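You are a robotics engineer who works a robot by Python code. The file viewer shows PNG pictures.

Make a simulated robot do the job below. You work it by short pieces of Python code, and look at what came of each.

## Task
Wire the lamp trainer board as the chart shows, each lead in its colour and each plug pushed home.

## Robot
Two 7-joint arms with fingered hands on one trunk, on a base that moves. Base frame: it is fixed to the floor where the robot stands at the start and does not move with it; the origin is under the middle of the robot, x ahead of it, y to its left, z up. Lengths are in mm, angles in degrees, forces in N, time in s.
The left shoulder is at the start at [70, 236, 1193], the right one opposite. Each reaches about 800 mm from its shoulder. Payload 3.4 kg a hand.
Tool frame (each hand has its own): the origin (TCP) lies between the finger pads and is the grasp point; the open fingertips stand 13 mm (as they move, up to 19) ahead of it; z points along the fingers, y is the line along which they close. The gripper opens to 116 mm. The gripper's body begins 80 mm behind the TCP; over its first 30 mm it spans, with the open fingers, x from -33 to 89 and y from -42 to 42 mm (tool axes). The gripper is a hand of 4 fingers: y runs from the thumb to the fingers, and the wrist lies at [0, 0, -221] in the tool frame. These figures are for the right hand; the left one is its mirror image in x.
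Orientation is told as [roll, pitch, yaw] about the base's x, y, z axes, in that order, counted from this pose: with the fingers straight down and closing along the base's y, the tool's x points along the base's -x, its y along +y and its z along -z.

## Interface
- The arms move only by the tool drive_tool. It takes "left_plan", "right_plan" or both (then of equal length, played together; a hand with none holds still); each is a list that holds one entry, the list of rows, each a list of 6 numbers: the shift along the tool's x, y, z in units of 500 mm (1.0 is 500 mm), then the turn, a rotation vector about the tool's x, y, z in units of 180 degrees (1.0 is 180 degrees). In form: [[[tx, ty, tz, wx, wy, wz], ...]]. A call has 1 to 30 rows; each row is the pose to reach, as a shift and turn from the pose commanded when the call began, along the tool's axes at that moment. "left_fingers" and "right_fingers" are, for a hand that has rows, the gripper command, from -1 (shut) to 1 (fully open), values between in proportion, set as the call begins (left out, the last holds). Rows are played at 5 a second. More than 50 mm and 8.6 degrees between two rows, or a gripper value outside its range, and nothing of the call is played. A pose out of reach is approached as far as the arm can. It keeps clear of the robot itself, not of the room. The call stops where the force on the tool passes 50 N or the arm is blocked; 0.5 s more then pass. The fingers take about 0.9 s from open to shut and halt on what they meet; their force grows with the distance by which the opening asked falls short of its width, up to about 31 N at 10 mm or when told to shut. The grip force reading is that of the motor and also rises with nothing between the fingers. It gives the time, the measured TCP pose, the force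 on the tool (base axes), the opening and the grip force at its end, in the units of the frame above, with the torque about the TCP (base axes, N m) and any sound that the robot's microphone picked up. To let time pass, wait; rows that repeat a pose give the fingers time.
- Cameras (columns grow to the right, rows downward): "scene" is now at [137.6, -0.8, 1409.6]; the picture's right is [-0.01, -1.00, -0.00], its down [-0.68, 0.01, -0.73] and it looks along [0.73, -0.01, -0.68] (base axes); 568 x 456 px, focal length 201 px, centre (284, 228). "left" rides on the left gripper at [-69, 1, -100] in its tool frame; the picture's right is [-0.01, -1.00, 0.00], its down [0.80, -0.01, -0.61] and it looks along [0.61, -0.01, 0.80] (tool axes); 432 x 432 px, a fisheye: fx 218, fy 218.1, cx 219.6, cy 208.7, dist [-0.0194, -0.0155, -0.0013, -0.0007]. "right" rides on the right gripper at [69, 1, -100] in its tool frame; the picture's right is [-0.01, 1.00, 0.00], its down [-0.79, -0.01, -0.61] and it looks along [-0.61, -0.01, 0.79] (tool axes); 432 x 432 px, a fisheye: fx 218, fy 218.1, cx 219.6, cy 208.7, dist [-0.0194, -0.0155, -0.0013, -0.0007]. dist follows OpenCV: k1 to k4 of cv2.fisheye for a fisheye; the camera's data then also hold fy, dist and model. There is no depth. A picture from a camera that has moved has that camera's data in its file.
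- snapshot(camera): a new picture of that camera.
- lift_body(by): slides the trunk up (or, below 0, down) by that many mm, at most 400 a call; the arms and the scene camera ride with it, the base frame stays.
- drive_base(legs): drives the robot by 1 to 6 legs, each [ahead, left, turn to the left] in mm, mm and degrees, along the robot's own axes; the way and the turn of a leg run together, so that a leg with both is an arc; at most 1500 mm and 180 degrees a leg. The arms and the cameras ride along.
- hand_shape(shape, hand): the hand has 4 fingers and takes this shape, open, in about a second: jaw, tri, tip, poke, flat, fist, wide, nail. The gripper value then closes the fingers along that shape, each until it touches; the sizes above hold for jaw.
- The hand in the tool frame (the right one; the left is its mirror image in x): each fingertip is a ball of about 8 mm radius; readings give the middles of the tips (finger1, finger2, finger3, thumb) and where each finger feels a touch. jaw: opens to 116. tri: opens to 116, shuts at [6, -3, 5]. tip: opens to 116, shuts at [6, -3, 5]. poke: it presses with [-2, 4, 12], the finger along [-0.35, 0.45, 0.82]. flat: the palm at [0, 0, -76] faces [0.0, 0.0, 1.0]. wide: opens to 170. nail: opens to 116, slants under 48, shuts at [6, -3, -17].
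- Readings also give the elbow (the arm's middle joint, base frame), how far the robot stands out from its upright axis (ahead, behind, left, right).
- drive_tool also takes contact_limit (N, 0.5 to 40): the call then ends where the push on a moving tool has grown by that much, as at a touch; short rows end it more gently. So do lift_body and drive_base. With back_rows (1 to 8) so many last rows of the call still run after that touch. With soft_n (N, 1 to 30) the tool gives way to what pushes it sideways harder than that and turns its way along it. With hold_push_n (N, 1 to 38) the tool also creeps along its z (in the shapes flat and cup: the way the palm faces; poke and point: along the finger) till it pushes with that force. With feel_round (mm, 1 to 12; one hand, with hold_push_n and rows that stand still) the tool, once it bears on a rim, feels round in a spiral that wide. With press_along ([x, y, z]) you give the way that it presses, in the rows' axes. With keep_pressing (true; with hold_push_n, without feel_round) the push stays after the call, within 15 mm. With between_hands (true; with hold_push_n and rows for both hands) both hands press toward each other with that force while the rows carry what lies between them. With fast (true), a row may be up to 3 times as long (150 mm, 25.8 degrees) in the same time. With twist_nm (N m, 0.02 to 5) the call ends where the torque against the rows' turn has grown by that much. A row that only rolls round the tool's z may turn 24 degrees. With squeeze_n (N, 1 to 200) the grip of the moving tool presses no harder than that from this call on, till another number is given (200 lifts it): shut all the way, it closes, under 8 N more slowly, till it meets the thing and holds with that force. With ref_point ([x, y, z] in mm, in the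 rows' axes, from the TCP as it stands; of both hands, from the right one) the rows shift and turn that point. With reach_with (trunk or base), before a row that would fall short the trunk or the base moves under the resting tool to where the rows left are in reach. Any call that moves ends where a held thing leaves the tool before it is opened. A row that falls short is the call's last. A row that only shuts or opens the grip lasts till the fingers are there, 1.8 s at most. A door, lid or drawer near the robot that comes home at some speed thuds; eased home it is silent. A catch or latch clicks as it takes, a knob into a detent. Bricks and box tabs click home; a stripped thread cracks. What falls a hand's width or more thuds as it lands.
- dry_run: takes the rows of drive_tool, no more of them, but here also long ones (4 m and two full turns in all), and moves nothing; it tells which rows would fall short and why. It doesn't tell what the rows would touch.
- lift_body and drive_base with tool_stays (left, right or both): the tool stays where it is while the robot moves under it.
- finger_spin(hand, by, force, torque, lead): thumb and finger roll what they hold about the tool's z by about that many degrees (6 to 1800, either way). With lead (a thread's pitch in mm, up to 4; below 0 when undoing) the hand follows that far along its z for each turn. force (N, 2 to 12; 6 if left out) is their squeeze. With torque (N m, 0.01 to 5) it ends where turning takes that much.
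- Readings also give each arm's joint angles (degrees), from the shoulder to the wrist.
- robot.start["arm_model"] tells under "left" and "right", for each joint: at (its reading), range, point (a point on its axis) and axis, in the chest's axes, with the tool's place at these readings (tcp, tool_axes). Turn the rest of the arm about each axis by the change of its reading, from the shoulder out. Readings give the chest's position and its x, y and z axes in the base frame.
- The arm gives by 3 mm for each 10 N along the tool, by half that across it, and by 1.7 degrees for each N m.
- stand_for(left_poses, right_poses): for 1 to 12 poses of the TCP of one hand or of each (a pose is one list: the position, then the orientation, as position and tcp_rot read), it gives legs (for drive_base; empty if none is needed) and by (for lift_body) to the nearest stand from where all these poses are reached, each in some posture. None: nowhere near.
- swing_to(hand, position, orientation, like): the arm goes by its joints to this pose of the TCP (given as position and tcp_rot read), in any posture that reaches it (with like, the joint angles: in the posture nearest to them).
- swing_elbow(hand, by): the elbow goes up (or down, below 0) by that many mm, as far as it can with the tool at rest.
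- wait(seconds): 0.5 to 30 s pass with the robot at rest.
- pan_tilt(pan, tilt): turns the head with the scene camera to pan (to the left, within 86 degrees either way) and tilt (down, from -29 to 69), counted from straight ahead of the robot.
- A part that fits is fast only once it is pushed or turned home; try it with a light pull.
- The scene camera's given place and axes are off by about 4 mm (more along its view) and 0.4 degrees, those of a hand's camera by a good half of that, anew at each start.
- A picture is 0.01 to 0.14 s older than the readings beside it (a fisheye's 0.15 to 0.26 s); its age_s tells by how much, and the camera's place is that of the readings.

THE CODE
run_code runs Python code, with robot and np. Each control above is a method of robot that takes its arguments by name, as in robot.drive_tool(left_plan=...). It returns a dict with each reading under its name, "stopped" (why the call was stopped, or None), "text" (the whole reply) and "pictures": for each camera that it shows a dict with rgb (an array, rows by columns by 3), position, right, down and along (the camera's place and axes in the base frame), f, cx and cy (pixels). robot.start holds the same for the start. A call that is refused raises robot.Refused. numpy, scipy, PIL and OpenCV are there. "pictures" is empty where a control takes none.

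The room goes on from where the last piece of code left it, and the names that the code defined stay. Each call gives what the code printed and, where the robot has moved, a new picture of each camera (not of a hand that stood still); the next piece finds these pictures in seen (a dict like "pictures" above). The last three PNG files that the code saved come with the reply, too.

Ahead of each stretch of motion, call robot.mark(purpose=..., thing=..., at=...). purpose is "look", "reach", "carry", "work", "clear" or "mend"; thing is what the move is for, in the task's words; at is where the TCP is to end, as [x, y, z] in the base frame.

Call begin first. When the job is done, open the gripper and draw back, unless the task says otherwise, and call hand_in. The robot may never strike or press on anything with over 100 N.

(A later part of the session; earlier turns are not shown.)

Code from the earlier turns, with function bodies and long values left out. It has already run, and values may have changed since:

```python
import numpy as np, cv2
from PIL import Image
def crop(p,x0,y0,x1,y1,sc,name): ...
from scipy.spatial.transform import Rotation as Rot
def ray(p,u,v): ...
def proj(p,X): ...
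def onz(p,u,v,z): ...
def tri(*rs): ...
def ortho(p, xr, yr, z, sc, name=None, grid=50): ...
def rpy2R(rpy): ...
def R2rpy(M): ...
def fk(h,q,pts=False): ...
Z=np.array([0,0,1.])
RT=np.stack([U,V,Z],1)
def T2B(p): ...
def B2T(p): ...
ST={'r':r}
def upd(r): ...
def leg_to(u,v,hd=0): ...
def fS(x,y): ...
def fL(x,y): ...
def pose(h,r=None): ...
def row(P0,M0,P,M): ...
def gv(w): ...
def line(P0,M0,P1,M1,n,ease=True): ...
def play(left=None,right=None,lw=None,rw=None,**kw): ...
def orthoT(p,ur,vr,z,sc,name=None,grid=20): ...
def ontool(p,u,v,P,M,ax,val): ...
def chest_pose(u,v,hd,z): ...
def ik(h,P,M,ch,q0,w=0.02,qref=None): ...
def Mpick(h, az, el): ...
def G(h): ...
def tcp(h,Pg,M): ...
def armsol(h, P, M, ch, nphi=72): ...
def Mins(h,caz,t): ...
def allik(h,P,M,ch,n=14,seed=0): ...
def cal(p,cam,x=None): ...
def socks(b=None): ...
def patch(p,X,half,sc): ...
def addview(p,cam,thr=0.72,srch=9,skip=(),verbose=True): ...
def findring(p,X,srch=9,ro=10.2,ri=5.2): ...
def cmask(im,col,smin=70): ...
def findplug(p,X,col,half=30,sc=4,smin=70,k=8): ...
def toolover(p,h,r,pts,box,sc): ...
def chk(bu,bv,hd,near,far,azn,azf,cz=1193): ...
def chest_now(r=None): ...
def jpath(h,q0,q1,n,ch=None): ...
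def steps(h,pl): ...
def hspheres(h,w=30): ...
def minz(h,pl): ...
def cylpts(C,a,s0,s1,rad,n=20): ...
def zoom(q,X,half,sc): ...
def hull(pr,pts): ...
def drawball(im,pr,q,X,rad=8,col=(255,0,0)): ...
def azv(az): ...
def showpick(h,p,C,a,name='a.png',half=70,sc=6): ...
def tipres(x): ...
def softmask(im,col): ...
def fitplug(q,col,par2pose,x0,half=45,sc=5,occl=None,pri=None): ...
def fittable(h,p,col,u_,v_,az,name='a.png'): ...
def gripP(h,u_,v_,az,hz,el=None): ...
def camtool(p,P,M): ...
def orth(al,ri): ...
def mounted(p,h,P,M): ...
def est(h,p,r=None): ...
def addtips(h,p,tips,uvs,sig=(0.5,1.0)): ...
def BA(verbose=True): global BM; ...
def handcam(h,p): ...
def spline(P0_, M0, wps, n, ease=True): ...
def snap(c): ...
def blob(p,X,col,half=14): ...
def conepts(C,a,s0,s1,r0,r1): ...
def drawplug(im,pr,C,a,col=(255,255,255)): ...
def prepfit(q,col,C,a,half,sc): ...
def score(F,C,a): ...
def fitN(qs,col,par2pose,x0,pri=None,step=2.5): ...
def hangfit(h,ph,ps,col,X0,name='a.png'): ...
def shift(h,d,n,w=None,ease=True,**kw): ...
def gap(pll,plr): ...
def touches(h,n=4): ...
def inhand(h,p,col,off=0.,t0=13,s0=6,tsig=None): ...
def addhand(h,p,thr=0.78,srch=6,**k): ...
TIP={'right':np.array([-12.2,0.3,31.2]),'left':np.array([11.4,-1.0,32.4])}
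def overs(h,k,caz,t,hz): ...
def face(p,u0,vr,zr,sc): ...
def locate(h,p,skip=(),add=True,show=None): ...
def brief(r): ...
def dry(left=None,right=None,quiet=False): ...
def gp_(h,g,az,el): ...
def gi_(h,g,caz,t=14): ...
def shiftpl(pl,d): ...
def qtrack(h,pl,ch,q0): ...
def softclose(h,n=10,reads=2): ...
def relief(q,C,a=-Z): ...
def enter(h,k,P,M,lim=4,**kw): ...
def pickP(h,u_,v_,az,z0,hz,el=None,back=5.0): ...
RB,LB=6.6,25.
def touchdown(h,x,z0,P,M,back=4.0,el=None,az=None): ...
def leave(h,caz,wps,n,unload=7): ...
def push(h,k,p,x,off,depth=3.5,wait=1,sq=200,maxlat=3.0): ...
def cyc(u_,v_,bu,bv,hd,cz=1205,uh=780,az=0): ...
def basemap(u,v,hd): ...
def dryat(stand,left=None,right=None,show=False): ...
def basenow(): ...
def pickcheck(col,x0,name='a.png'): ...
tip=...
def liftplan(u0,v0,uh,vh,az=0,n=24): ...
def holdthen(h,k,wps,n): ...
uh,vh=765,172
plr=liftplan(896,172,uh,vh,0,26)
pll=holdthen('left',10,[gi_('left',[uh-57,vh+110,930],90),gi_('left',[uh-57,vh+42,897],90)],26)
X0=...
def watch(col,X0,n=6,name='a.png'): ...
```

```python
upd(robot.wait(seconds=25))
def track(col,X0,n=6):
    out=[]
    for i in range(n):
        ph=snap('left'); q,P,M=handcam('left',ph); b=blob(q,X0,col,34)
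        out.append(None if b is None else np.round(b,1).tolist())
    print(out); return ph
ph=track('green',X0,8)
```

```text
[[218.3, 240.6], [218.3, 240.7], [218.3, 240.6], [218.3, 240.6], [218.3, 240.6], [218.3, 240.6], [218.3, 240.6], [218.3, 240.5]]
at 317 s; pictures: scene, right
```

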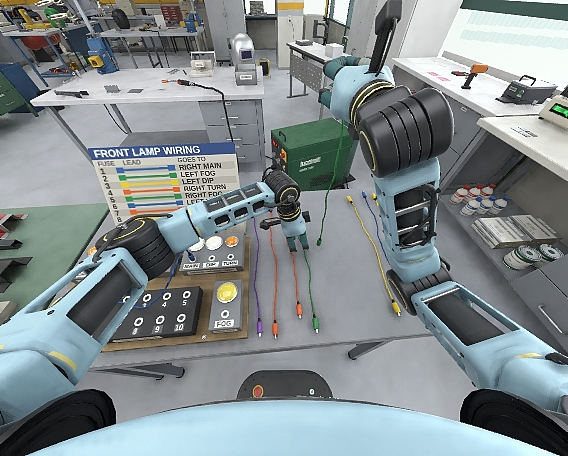

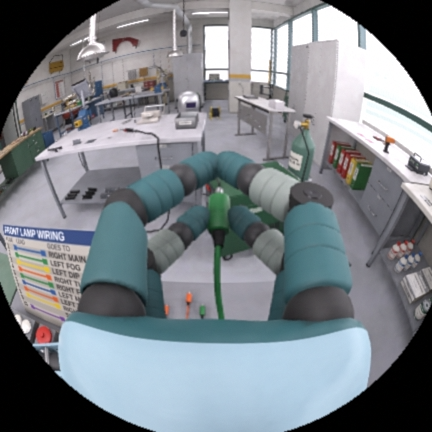

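```python
ph=snap('left'); ps=snap('scene')
X,P,M=hangfit('left',ph,ps,'green',X0)
q,P,M=handcam('left',ph); qa=q
print('relief px',relief(q,X))
crop(ph,150,180,290,320,5,'b.png')
```

```text
blob [708.1 166.9 886.2] [0.0, 0.0] fit [708.  165.4 886.9] grip now [708.8 212.3 896.1]
relief px [217.4 258.5]
at 317 s; pictures: a.png, b.png
```

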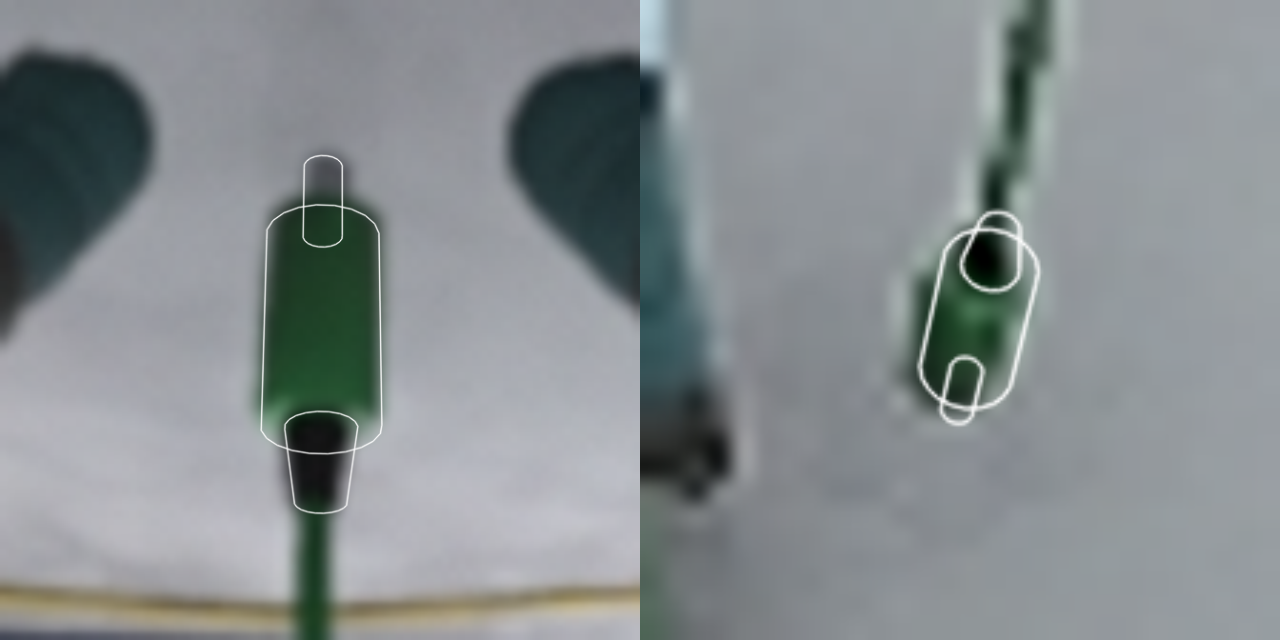

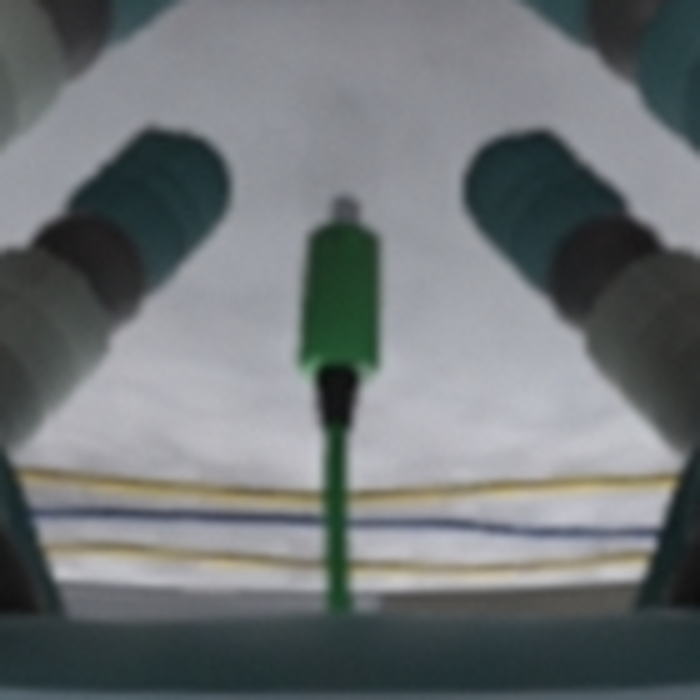

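```python
ua=relief(qa,X)
def movein(Xp,P,M,short=0.7,up=5.5,caz=90,n=5):
    d=Xp+Z*up+azv(caz)*short-(P+M@G('left')); robot.mark(purpose="reach",thing="the lead's other plug",at=list(pose('left')[0]+d))
    return shift('left',d,n)
def incheck(col,Xp,qa,ua,caz=90):
    ph=snap('left'); ps=snap('scene'); q,P,M=handcam('left',ph); g=P+M@G('left'); c=azv(caz)
    ub=relief(q,g-Z*5.5); Xs,e=tri(ray(qa,*ua),ray(q,*ub)); C=Xs-Z*(LB/2+4)
    print('sleeve px',ub,'tri',B2T(C),'toward cam',round((C-g)@c,1),'side',round((C-g)@np.cross(Z,c),1),'s',round(g[2]-C[2],1),'grip',B2T(g))
    o,d=ray(q,*ub); t=(Xp[2]+LB/2+4-o[2])/d[2]; C2=o+d*t; print(' at known height: toward cam',round((C2-g)@c,1),'s',round(g[2]-Xp[2],1))
    x,im=fitN([q],col,lambda x:(T2B(x),-Z),B2T(Xp)); print(' size fit: toward cam',round((T2B(x)-g)@c,1),'s',round(g[2]-x[2],1))
    qs=cal(ps,'scene'); im2,pr=zoom(qs,g,20,16); drawplug(im2,pr,C2-Z*(LB/2+4),-Z)
    for t in ST['r']['left_fingertips']: drawball(im2,pr,qs,P+M@np.array(t),7.3)
    Image.fromarray(np.hstack([im,im2])).save('a.png')
XP=T2B([708.1,166.9,886.2])
r=movein(XP,P,M); incheck('green',XP,qa,ua)
```

```text
t 318.5 stopped None heard None
left G [710.7 168.  892.3] F [0.0, -0.6, 0.6] w 30.7 g 0.1 q [69, 2, -78, 64, -108, 78, 64] touch None
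right G [ 763.5  173.7 1294.2] F [-0.9, 0.0, -0.3] w 2.9 g 12.2 q [48, 7, -28, 128, -9, -85, 116] touch [None, [-19.3, 6.9, 5.1], [-18.5, -5.1, 5.2], None]
sleeve px [213.7 231.8] tri [707.5 172.2 889.3] toward cam 3.9 side 3.5 s 3.6 grip [711.  168.3 892.8]
 at known height: toward cam -0.8 s 6.6
 size fit: toward cam -10.7 s 12.9
at 319 s; pictures: scene, right, left, a.png
```

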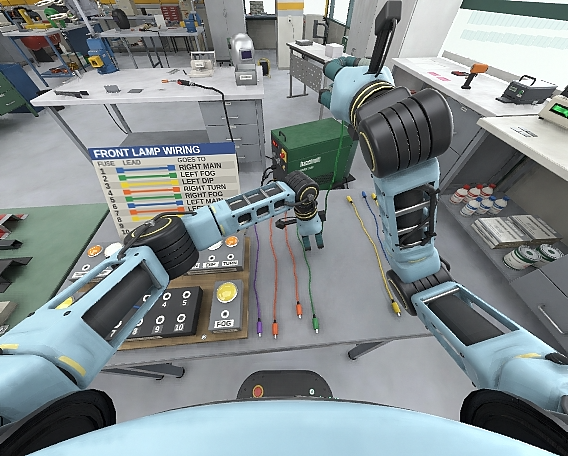

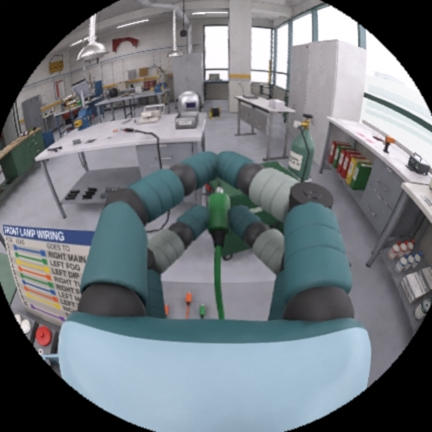

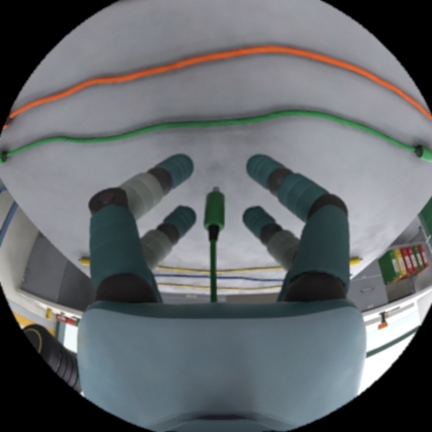

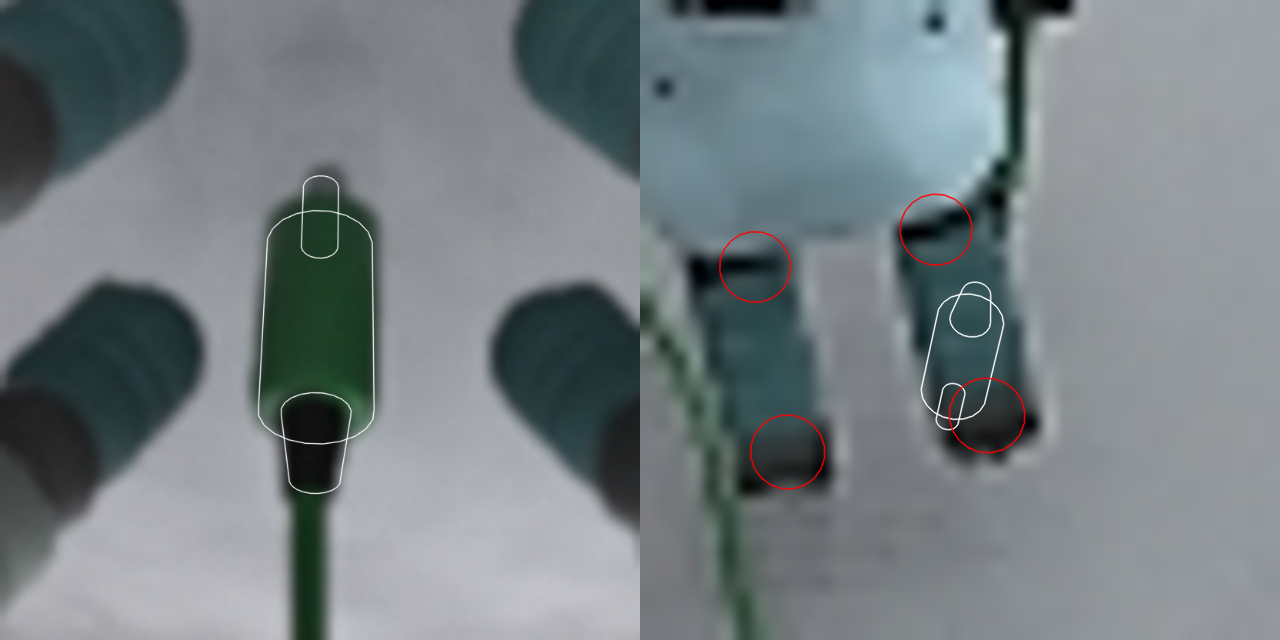

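```python
offL=softclose('left',10,2)
p=snap('left'); xl,tipl,a,im=inhand('left',p,'green',offL or 0,14,6,3); print(xl,tipl); Image.fromarray(im).save('a.png')
```

```text
grip 10.3 w 0.3 touch [None, [19.8, 5.6, 4.8], [20.0, -7.7, 4.3], None] n 6 offset toward camera -1.4
[-1.3  6.  14.2 -0.8] [13.4 -1.7 31.9]
at 322 s; pictures: scene, left, a.png
```

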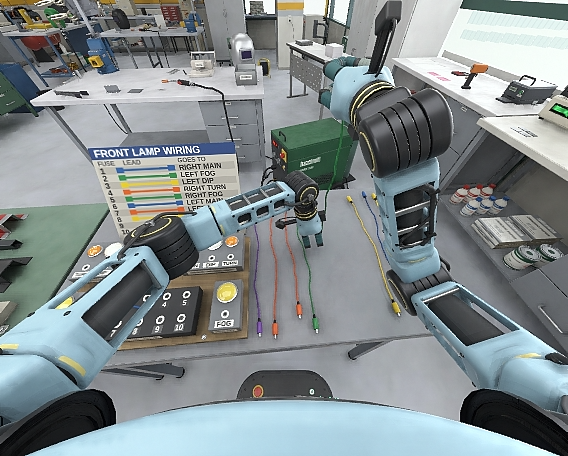

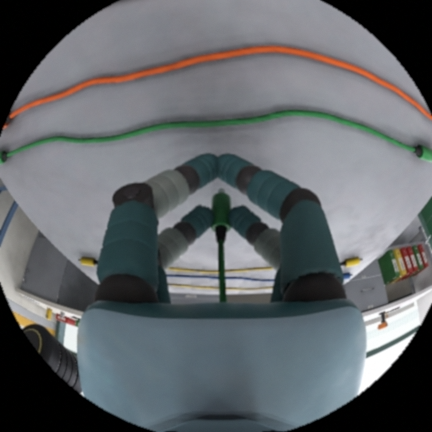

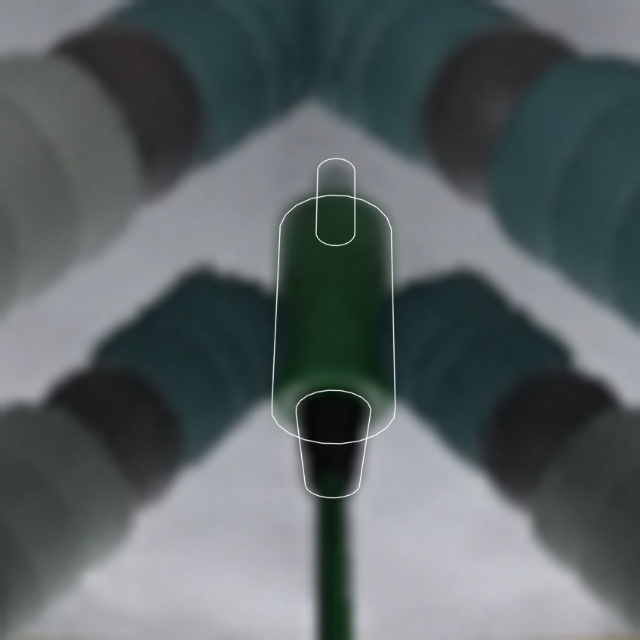

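```python
TIP['left']=tipl; TIP['right']=tip
stand=(165,790,0); f,finv=basemap(*stand)
cR=gi_('right',[545,685,1085],0,12); cL=gi_('left',[515,945,1085],95,14)
print([B2T(f(*c)[0]+f(*c)[1]@G(h)) for h,c in(('right',cR),('left',cL))])
def carryplan(stand,cR,cL,n=16):
    f,_=basemap(*stand); PR,MR=pose('right'); PL,ML=pose('left'); eR,eL=f(*cR),f(*cL)
    gr0,gl0=PR+MR@G('right'),PL+ML@G('left'); gr1,gl1=eR[0]+eR[1]@G('right'),eL[0]+eL[1]@G('left')
    rr=Rot.from_matrix(MR.T@eR[1]).as_rotvec(); rl=Rot.from_matrix(ML.T@eL[1]).as_rotvec(); plr=[];pll=[]
    w0=PR-221.4*MR[:,2]; w1=eR[0]-221.4*eR[1][:,2]
    for t in np.arange(1,n+1)/n:
        a=0.7*t+0.3*(3*t*t-2*t**3); m=MR@Rot.from_rotvec(rr*a).as_matrix(); plr.append((w0+(w1-w0)*a+221.4*m[:,2],m))
        m=ML@Rot.from_rotvec(rl*a).as_matrix(); ah=np.sin(a*np.pi/2)*0.8+0.2*a; av=0.25*a+0.75*a*a
        pll.append((tcp('left',gl0+(gl1-gl0)*[ah,ah,av],m),m))
    return pll,plr
pll,plr=carryplan(stand,cR,cL)
print(steps('right',plr),steps('left',pll),gap(pll,plr),minz('left',pll),dry(pll,plr))
seqR=[cR,overs('right','2',0,11,60),overs('right','2',0,11,20),overs('right','2',0,11,-10),overs('right','2',-10,11,-10)]
seqL=[cL,gi_('left',[515,955,1020],95),gi_('left',[515,955,1020],95),overs('left','LF',100,12,20),overs('left','LF',100,12,-10)]
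print(dryat(stand,[seqL[0]]+seqL,[seqR[0]]+seqR,True))
```

```text
[array([ 581.8,  179.6, 1085. ]), array([ 572.7,  441.2, 1085. ])]
(np.float64(24.65754077212044), np.float64(7.326411702463552)) (np.float64(29.1319010872465), np.float64(0.02860435190176693)) ([117, 107, 102, 104, 113, 127, 145, 164, 180, 193, 199, 205, 209, 212, 214, 214], [386, 365, 343, 322, 303, 287, 274, 264, 258, 255, 255, 255, 257, 259, 260, 262]) [28, 32, 37, 43, 52, 61, 73, 86, 100, 116, 133, 151, 168, 186, 203, 218] True
every row is in reach
True
at 322 s; pictures: scene
```

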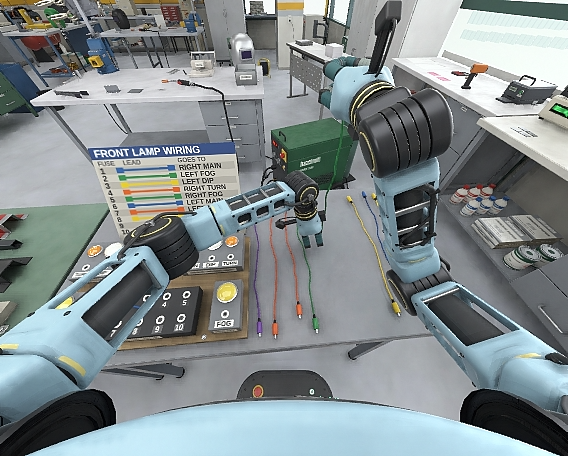

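```python
robot.mark(purpose="carry",thing="green lead to fuse 2 and LEFT FOG",at=list(overs('right','2',0,11,20)[0]))
r=play(left=pll,right=plr)
def held(h):
    t=ST['r'].get(h+'_touch'); return bool(t and t[1] and t[2])
if held('left') and held('right'):
    r=upd(robot.drive_base(legs=[leg_to(*stand)])); brief(r); print(basenow())
S=snap('scene'); crop(S,130,100,450,360,4,'a.png')
```

```text
t 325.7 stopped None heard None
left G [ 570.7  442.  1085.3] F [0.6, -0.3, -0.6] w 0.3 g 9.7 q [76, 66, -56, 133, -75, 96, 74] touch [None, [21.2, 6.8, 4.7], [20.2, -7.3, 5.3], None]
right G [ 581.3  180.4 1085.7] F [1.0, -0.3, -1.0] w 2.9 g 12.3 q [83, 33, -65, 103, 101, -116, 164] touch [None, [-18.8, 7.4, 5.5], [-17.8, -6.8, 4.4], None]
t 329.2 stopped None heard None
left G [ 503.5  951.1 1084.2] F [0.0, 0.4, -0.2] w 0.3 g 9.9 q [76, 66, -56, 133, -75, 96, 73] touch [None, [20.8, 5.7, 5.1], [20.2, -7.0, 5.2], None]
right G [ 540.2  691.3 1085.7] F [0.4, 0.3, -1.0] w 2.9 g 12.2 q [83, 32, -65, 103, 101, -116, 164] touch [None, [-18.8, 6.7, 4.7], [-18.1, -7.0, 4.7], None]
[157.5 791.7   0.9]
at 329 s; pictures: scene, right, left, a.png
```

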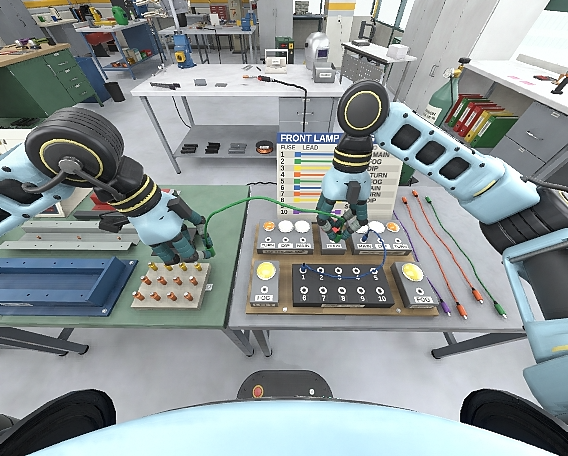

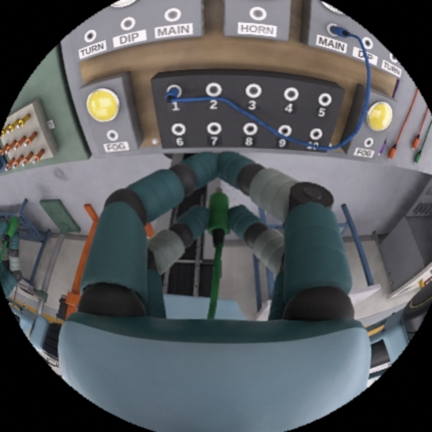

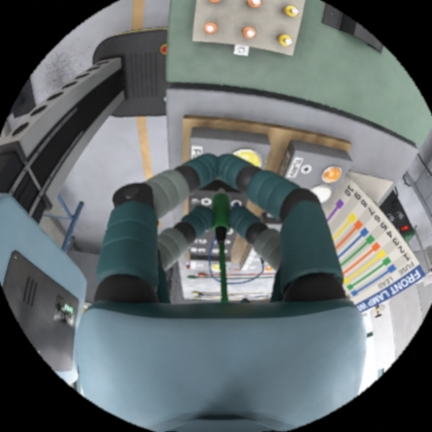

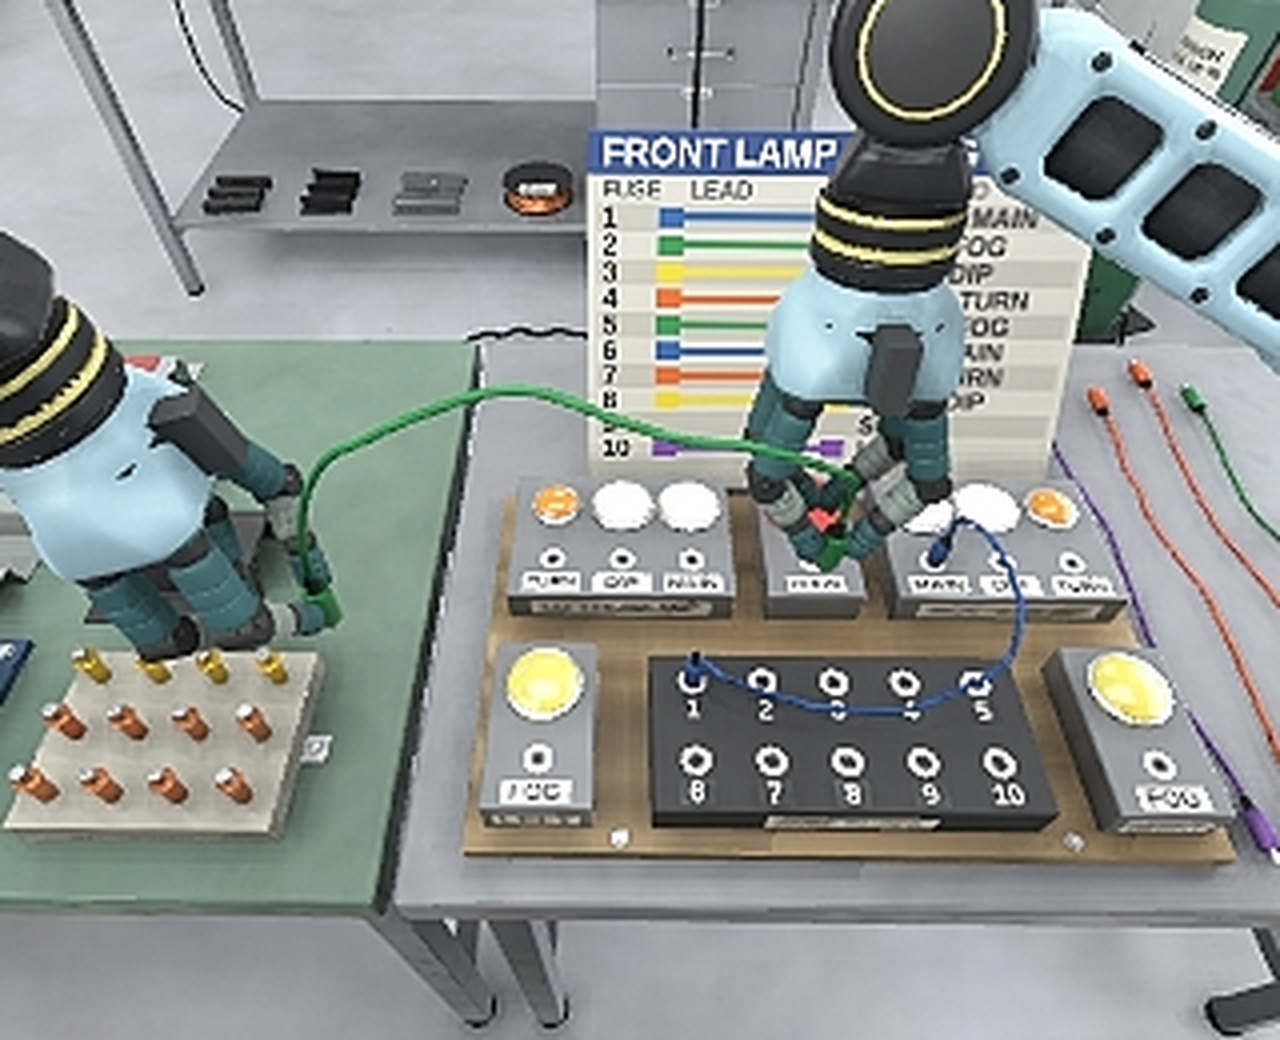

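```python
def offs(n=5):
    T={'left':[],'right':[]}
    for i in range(n):
        r=upd(robot.wait(seconds=0.5))
        for h in T:
            t=r.get(h+'_touch')
            if t and t[1] and t[2]: T[h]+=[t[1],t[2]]
    o={}
    for h in T:
        if T[h]:
            a=np.abs(np.array(T[h])); o[h]=(19-a[:,0].mean())*2.1; print(h,'mean',a.mean(0).round(2).tolist(),'off',round(o[h],1))
    return o
o=offs(4)
pL=snap('left'); xl,tipl,a,im=inhand('left',pL,'green',o['left'],14,6,5); print(xl,tipl)
pR=snap('right'); xr,tipr,a,im2=inhand('right',pR,'green',o['right'],13,5,5); print(xr,tipr); Image.fromarray(np.hstack([im,im2])).save('a.png')
P,M=locate('right',pR,add=False)
```

```text
left mean [20.55, 7.05, 5.01] off -3.3
right mean [18.51, 6.99, 4.91] off 1.0
[-1.2  6.9 17.4 -0.5] [13.3 -1.5 33. ]
[ 0.2  3.3 17.  -0.2] [-10.5   0.1  28.4]
rings ['6', '2', '7', '3', '8', '4', '9', '5', '10', 'LM', 'LD', 'RD', 'LT', 'H', 'LF', 'RF'] corr [ 0.5 -0.5  0.3] [0.0, 0.01, 0.01] rms px 0.13
at 331 s; pictures: scene, a.png
```

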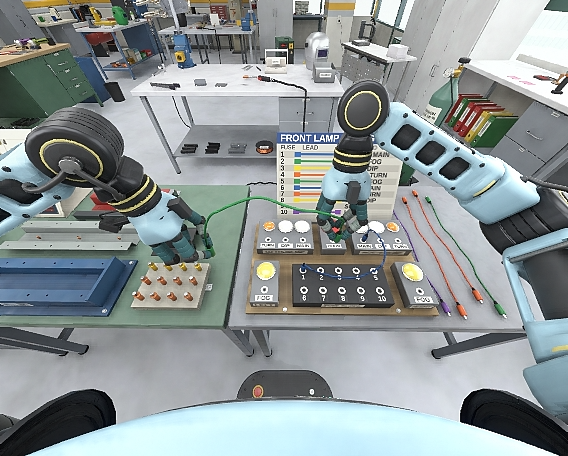

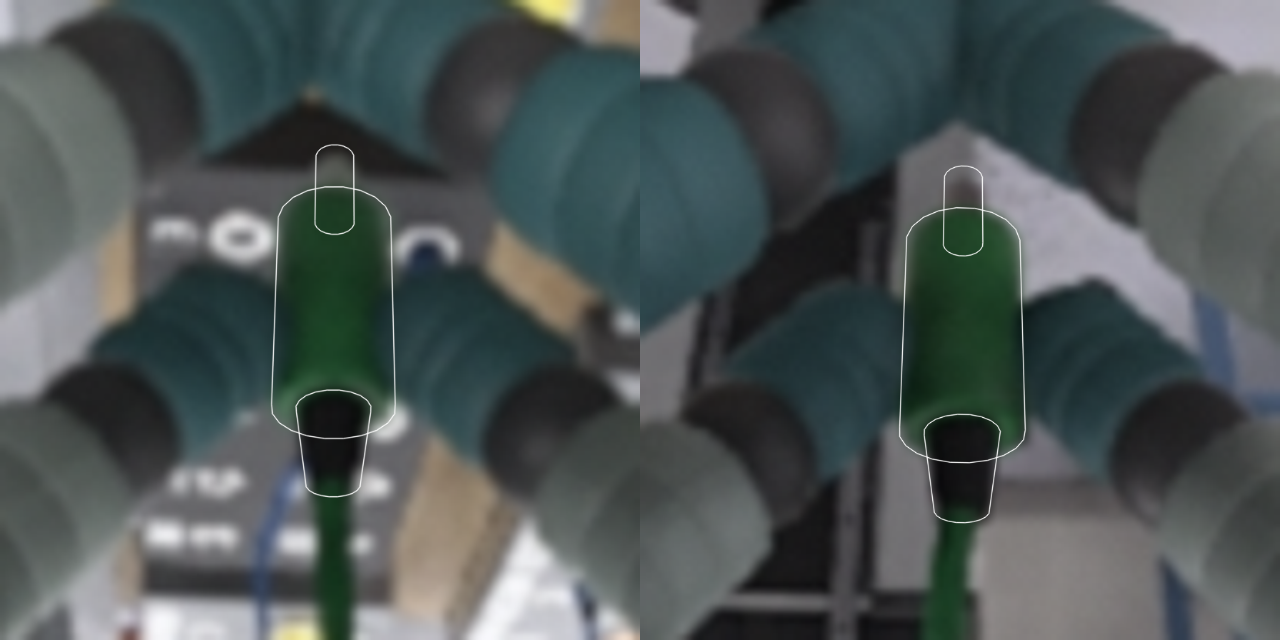

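```python
from scipy import ndimage as ndi
def cablescore(q,col,X):
    v=softmask(q['rgb'],col); uv=proj(q,X)-0.5
    return ndi.map_coordinates(v,[uv[...,1],uv[...,0]],order=1,cval=0)
def carve(qs,col,ur,vr,zr,thr=0.12,st=2):
    g=np.stack(np.meshgrid(np.arange(*ur,st),np.arange(*vr,st),np.arange(*zr,st),indexing='ij'),-1).reshape(-1,3).astype(float); X=g@RT.T
    s=np.min([cablescore(q,col,X) for q in qs],0); return g[s>thr],s[s>thr]
qR=cal(mounted(pR,'right',P,M),'right'); qS=cal(S,'scene')
g,s=carve([qR,qS],'blue',(470,720),(480,770),(900,1020),0.13)
for v0 in range(500,760,20):
    m=(g[:,1]>=v0)&(g[:,1]<v0+20)&(g[:,0]<600)
    if m.any(): print(v0,np.average(g[m],0,s[m]).round(),g[m].std(0).round())
for u0 in range(560,680,20):
    m=(g[:,0]>=u0)&(g[:,0]<u0+20)&(g[:,1]<600)
    if m.any(): print('u',u0,np.average(g[m],0,s[m]).round(),g[m].std(0).round())
crop(pR,140,0,400,170,5,'a.png')
```

```text
520 [598. 538. 974.] [0. 0. 0.]
540 [585. 550. 993.] [10.  5.  7.]
560 [563. 568. 995.] [32.  6. 18.]
580 [523. 590. 963.] [2. 7. 6.]
600 [520. 606. 951.] [1. 4. 4.]
620 [523. 629. 931.] [2. 6. 5.]
640 [531. 650. 918.] [3. 6. 5.]
660 [539. 669. 907.] [3. 6. 4.]
680 [547. 689. 902.] [2. 6. 2.]
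700 [551. 711. 909.] [1. 6. 4.]
720 [554. 731. 920.] [2. 6. 4.]
740 [560. 746. 914.] [4. 3. 7.]
u 560 [573. 550. 993.] [4. 3. 5.]
u 580 [590. 552. 996.] [ 6.  8. 11.]
u 600 [609. 545. 983.] [ 6. 10. 15.]
u 620 [629. 525. 949.] [ 6. 14. 22.]
u 640 [643. 521. 936.] [ 5. 22. 30.]
u 660 [666. 552. 915.] [ 3.  4. 10.]
at 331 s; pictures: a.png
```

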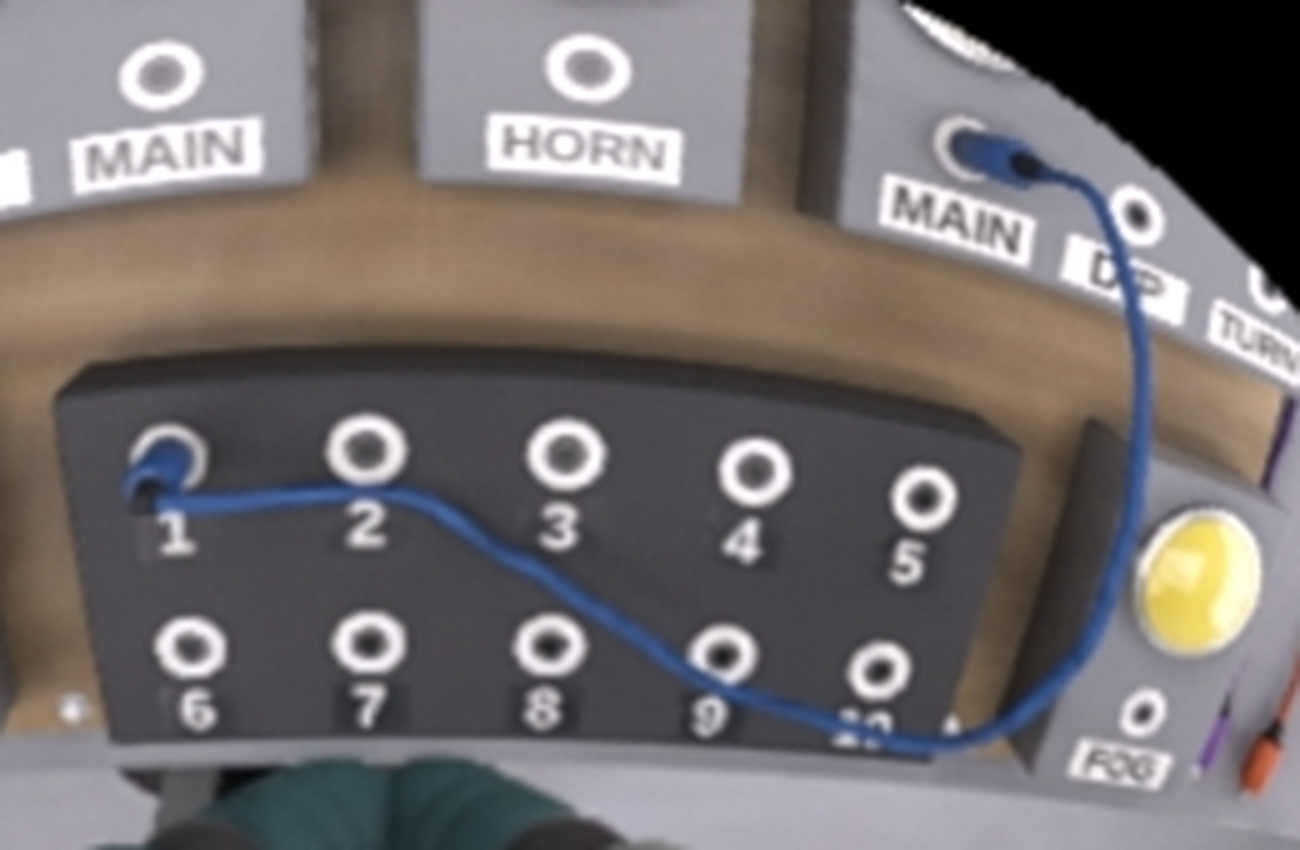

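```python
TIP['left']=tipl; TIP['right']=tipr
n=8
pll=spline(*pose('left'),[overs('left','LF',100,15,75),overs('left','LF',100,15,18)],n)
plr=spline(*pose('right'),[overs('right','2',0,15,85),overs('right','2',0,15,22)],n)
print(steps('right',plr),steps('left',pll),gap(pll,plr))
if dry(pll,plr):
    r=play(left=pll,right=plr)
    def look(h,col,off,t0=14,s0=5,tsig=4,**k):
        p=snap(h); x,tip,a,im=inhand(h,p,col,off,t0,s0,tsig); TIP[h]=tip; print(h,'x',x,'tip',tip)
        P,M=locate(h,p,add=False,show='t.png',**k); im2=np.array(Image.open('t.png').resize((640,640)))
        return p,x,P,M,np.hstack([im,im2])
    t=r['left_touch']; print((19-(t[1][0]+t[2][0])/2)*2.1)
    pL,xl,PL,ML,im=look('left','green',-3.3,15,6); Image.fromarray(im).save('a.png'); print(B2T(PL+ML@TIP['left']-socks()['LF']))
```

```text
(np.float64(19.631749759545578), np.float64(0.748600817850476)) (np.float64(27.94038826249112), np.float64(0.7995550732242024)) ([191, 166, 144, 128, 121, 121, 121, 122], [240, 214, 192, 176, 168, 167, 167, 167])
t 334.3 stopped None heard None
left G [498.8 850.9 945.6] F [0.4, 0.3, -0.1] w 0.2 g 9.9 q [63, 49, -75, 134, -108, 82, 90] touch [None, [21.3, 4.5, 5.5], [20.2, -7.0, 4.7], None]
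right G [559.2 697.5 946.1] F [0.3, 0.3, -0.5] w 2.9 g 12.4 q [80, 33, -88, 97, 95, -94, 155] touch [None, [-19.5, 7.1, 5.0], [-18.9, -7.3, 5.0], None]
-3.6750000000000003
left x [-1.   5.6 16.5 -0.1] tip [14.2 -1.  31.9]
rings ['LD', 'LT'] corr [-0.3  0.3 -0.6] [0.02, 0.02, 0.0] rms px 0.04
[-1.7 -3.8 18.4]
at 334 s; pictures: scene, right, left, t.png, a.png
```

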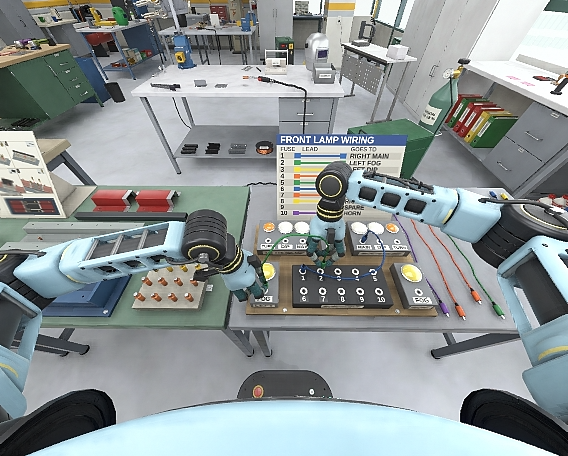

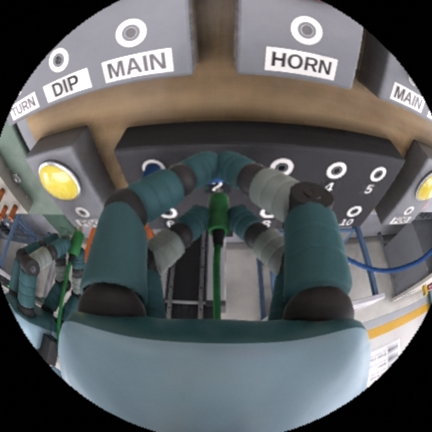

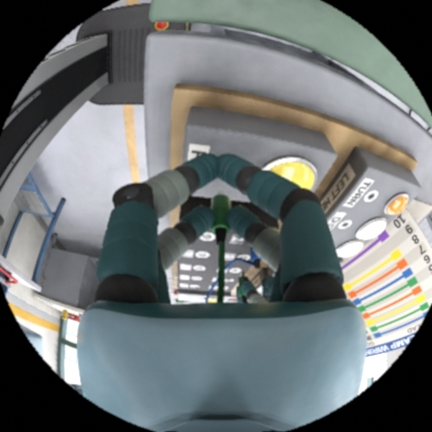

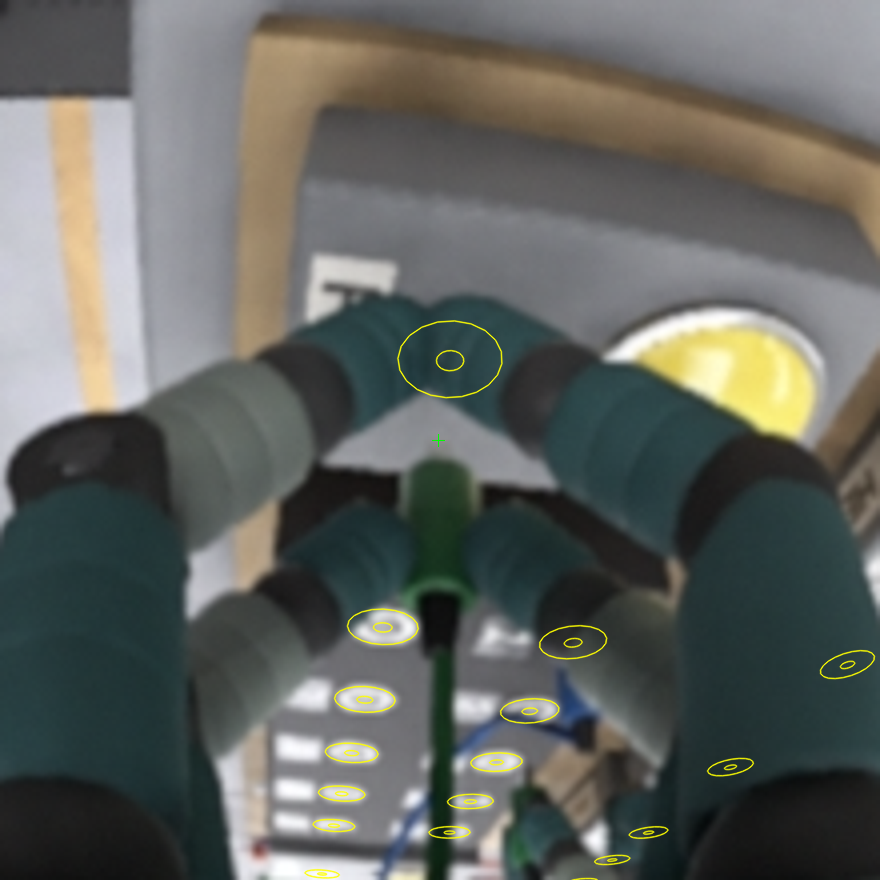

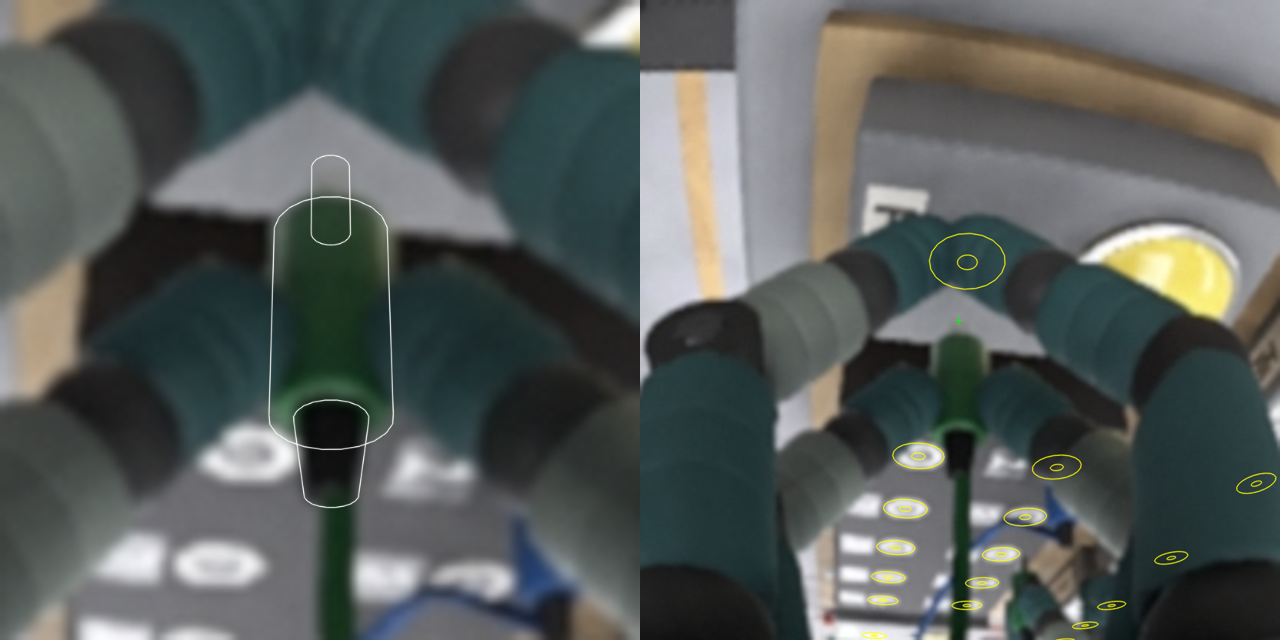

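```python
xl,tipl,a,im=inhand('left',pL,'green',-4.5,15,6,4); print(xl,tipl); TIP['left']=tipl
pL,e=enter('left','LF',PL,ML)
t=ST['r']['left_touch']; print(t)
crop(pL,160,140,280,270,6,'a.png')
```

```text
[-1.   6.4 17.6 -0.1] [14.5 -1.  32.9]
t 336.6 stopped stopped in row 8 (left hand): the force on the tool changed by as much as was asked; the commanded pose now lies on the row's line, as far along as the tool got heard None
left G [501.1 856.5 926.4] F [-0.2, 0.7, -2.0] w 0.1 g 9.8 q [60, 50, -77, 132, -110, 80, 88] touch [None, [21.0, 5.2, 5.1], [20.8, -7.1, 4.8], None]
right G [559.4 697.7 946.1] F [-0.1, 0.5, -0.2] w 2.9 g 12.3 q [80, 33, -88, 97, 95, -94, 155] touch [None, [-19.0, 6.0, 5.2], [-18.9, -7.2, 5.6], None]
rings ['6', 'LD', 'LT'] corr [-0.7 -0.5 -1.3] [0.02, 0.01, -0.04] rms px 0.05
tip - socket [ 0.7 -0.2 -2.5]
[None, [21.0, 5.2, 5.1], [20.8, -7.1, 4.8], None]
at 337 s; pictures: scene, left, a.png
```

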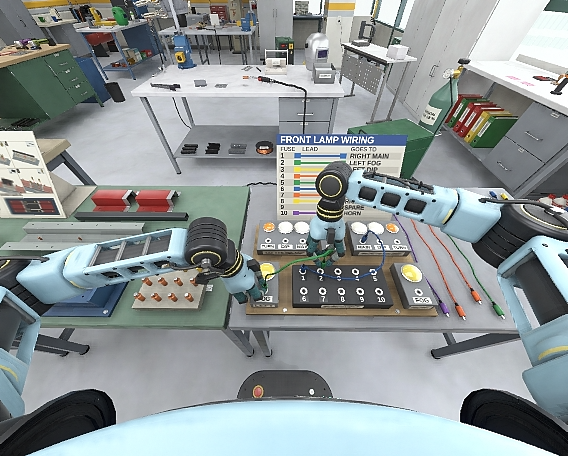

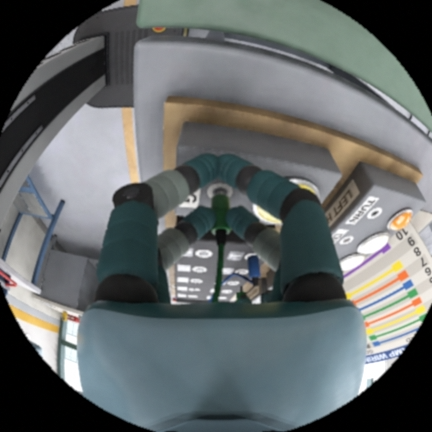

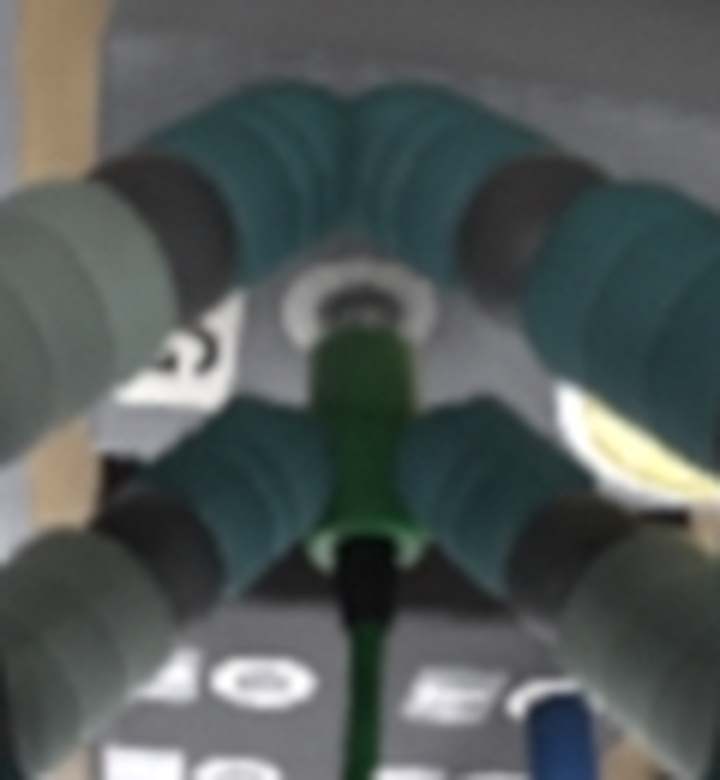

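```python
pL,e=push('left','LF',pL,xl,-4.7,depth=2.5,wait=0,sq=18)
crop(pL,160,140,280,270,6,'a.png')
```

```text
rings ['6', 'LD', 'LT'] corr [-0.7 -0.5 -1.3] [0.02, 0.01, -0.04] rms px 0.05
grip off axis [ 0.9 -1.6  0. ]
t 339.1 stopped stopped in row 7 (left hand): the force on the tool changed by as much as was asked; the commanded pose now lies on the row's line, as far along as the tool got heard None
left G [501.8 858.1 918. ] F [-0.5, 0.6, 2.4] w 0.1 g 12.3 q [59, 50, -77, 132, -111, 79, 87] touch None
right G [559.3 697.7 946.2] F [0.9, 0.1, -0.3] w 2.9 g 11.7 q [80, 33, -88, 97, 95, -94, 155] touch [None, [-19.2, 7.0, 4.7], [-16.9, -7.5, 4.6], None]
down 8.3
rings ['LD', 'LT', 'LF'] corr [-0.9 -0.2  0.1] [0.01, 0.02, 0.01] rms px 0.04
tip - socket [ 1.3  1.8 -9.8]
at 340 s; pictures: scene, left, a.png
```

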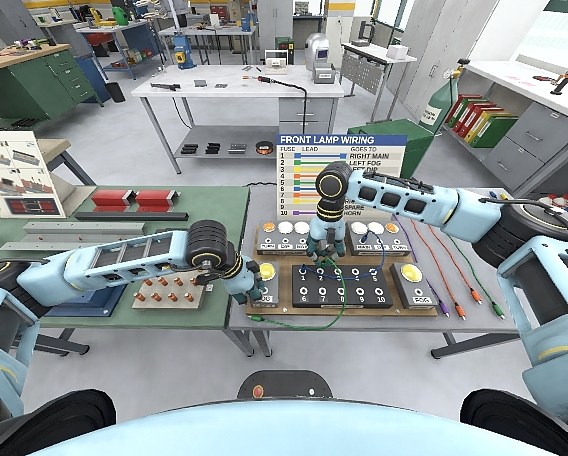

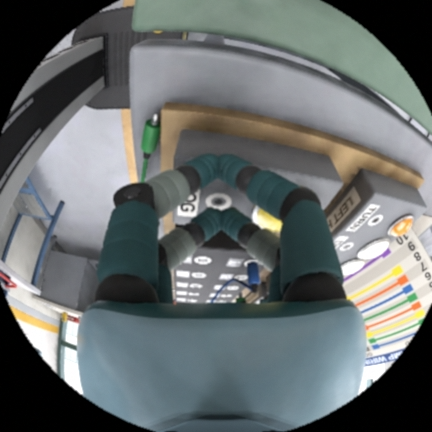

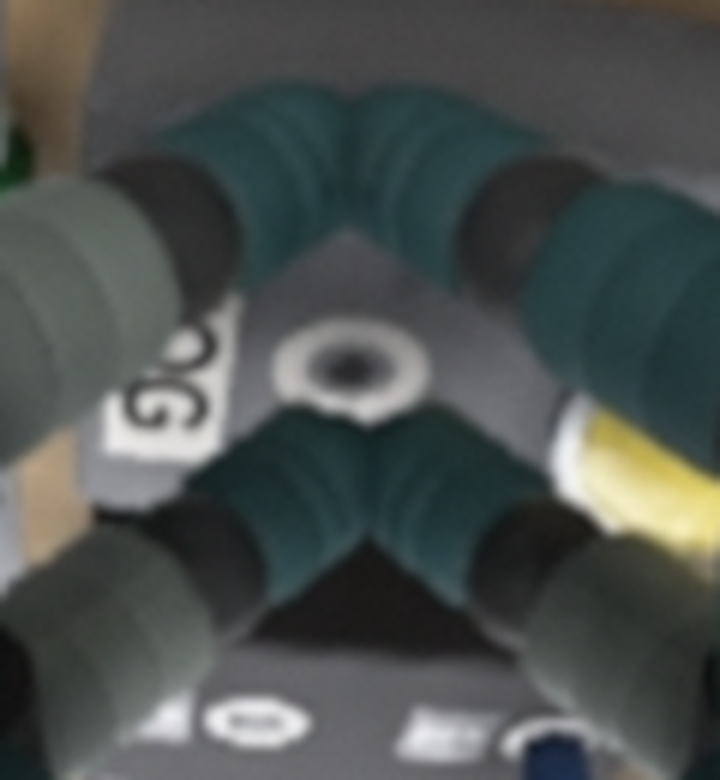

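```python
o=offs(3)
pR=snap('right'); xr,tipr,a,im2=inhand('right',pR,'green',o['right'],14,5,5); print(xr,tipr); Image.fromarray(im2).save('b.png')
S=snap('scene'); crop(S,200,200,420,350,6,'a.png')
q=cal(S,'scene'); print(B2T(onz(q,*blob(q,T2B([445,870,856]),'green',12),856)) if True else 0)
```

```text
right mean [18.57, 7.15, 4.93] off 0.9
[ 0.3  3.3 17.6  0.4] [-10.3   0.5  28.3]
[443.2 872.9 856. ]
at 342 s; pictures: scene, b.png, a.png
```

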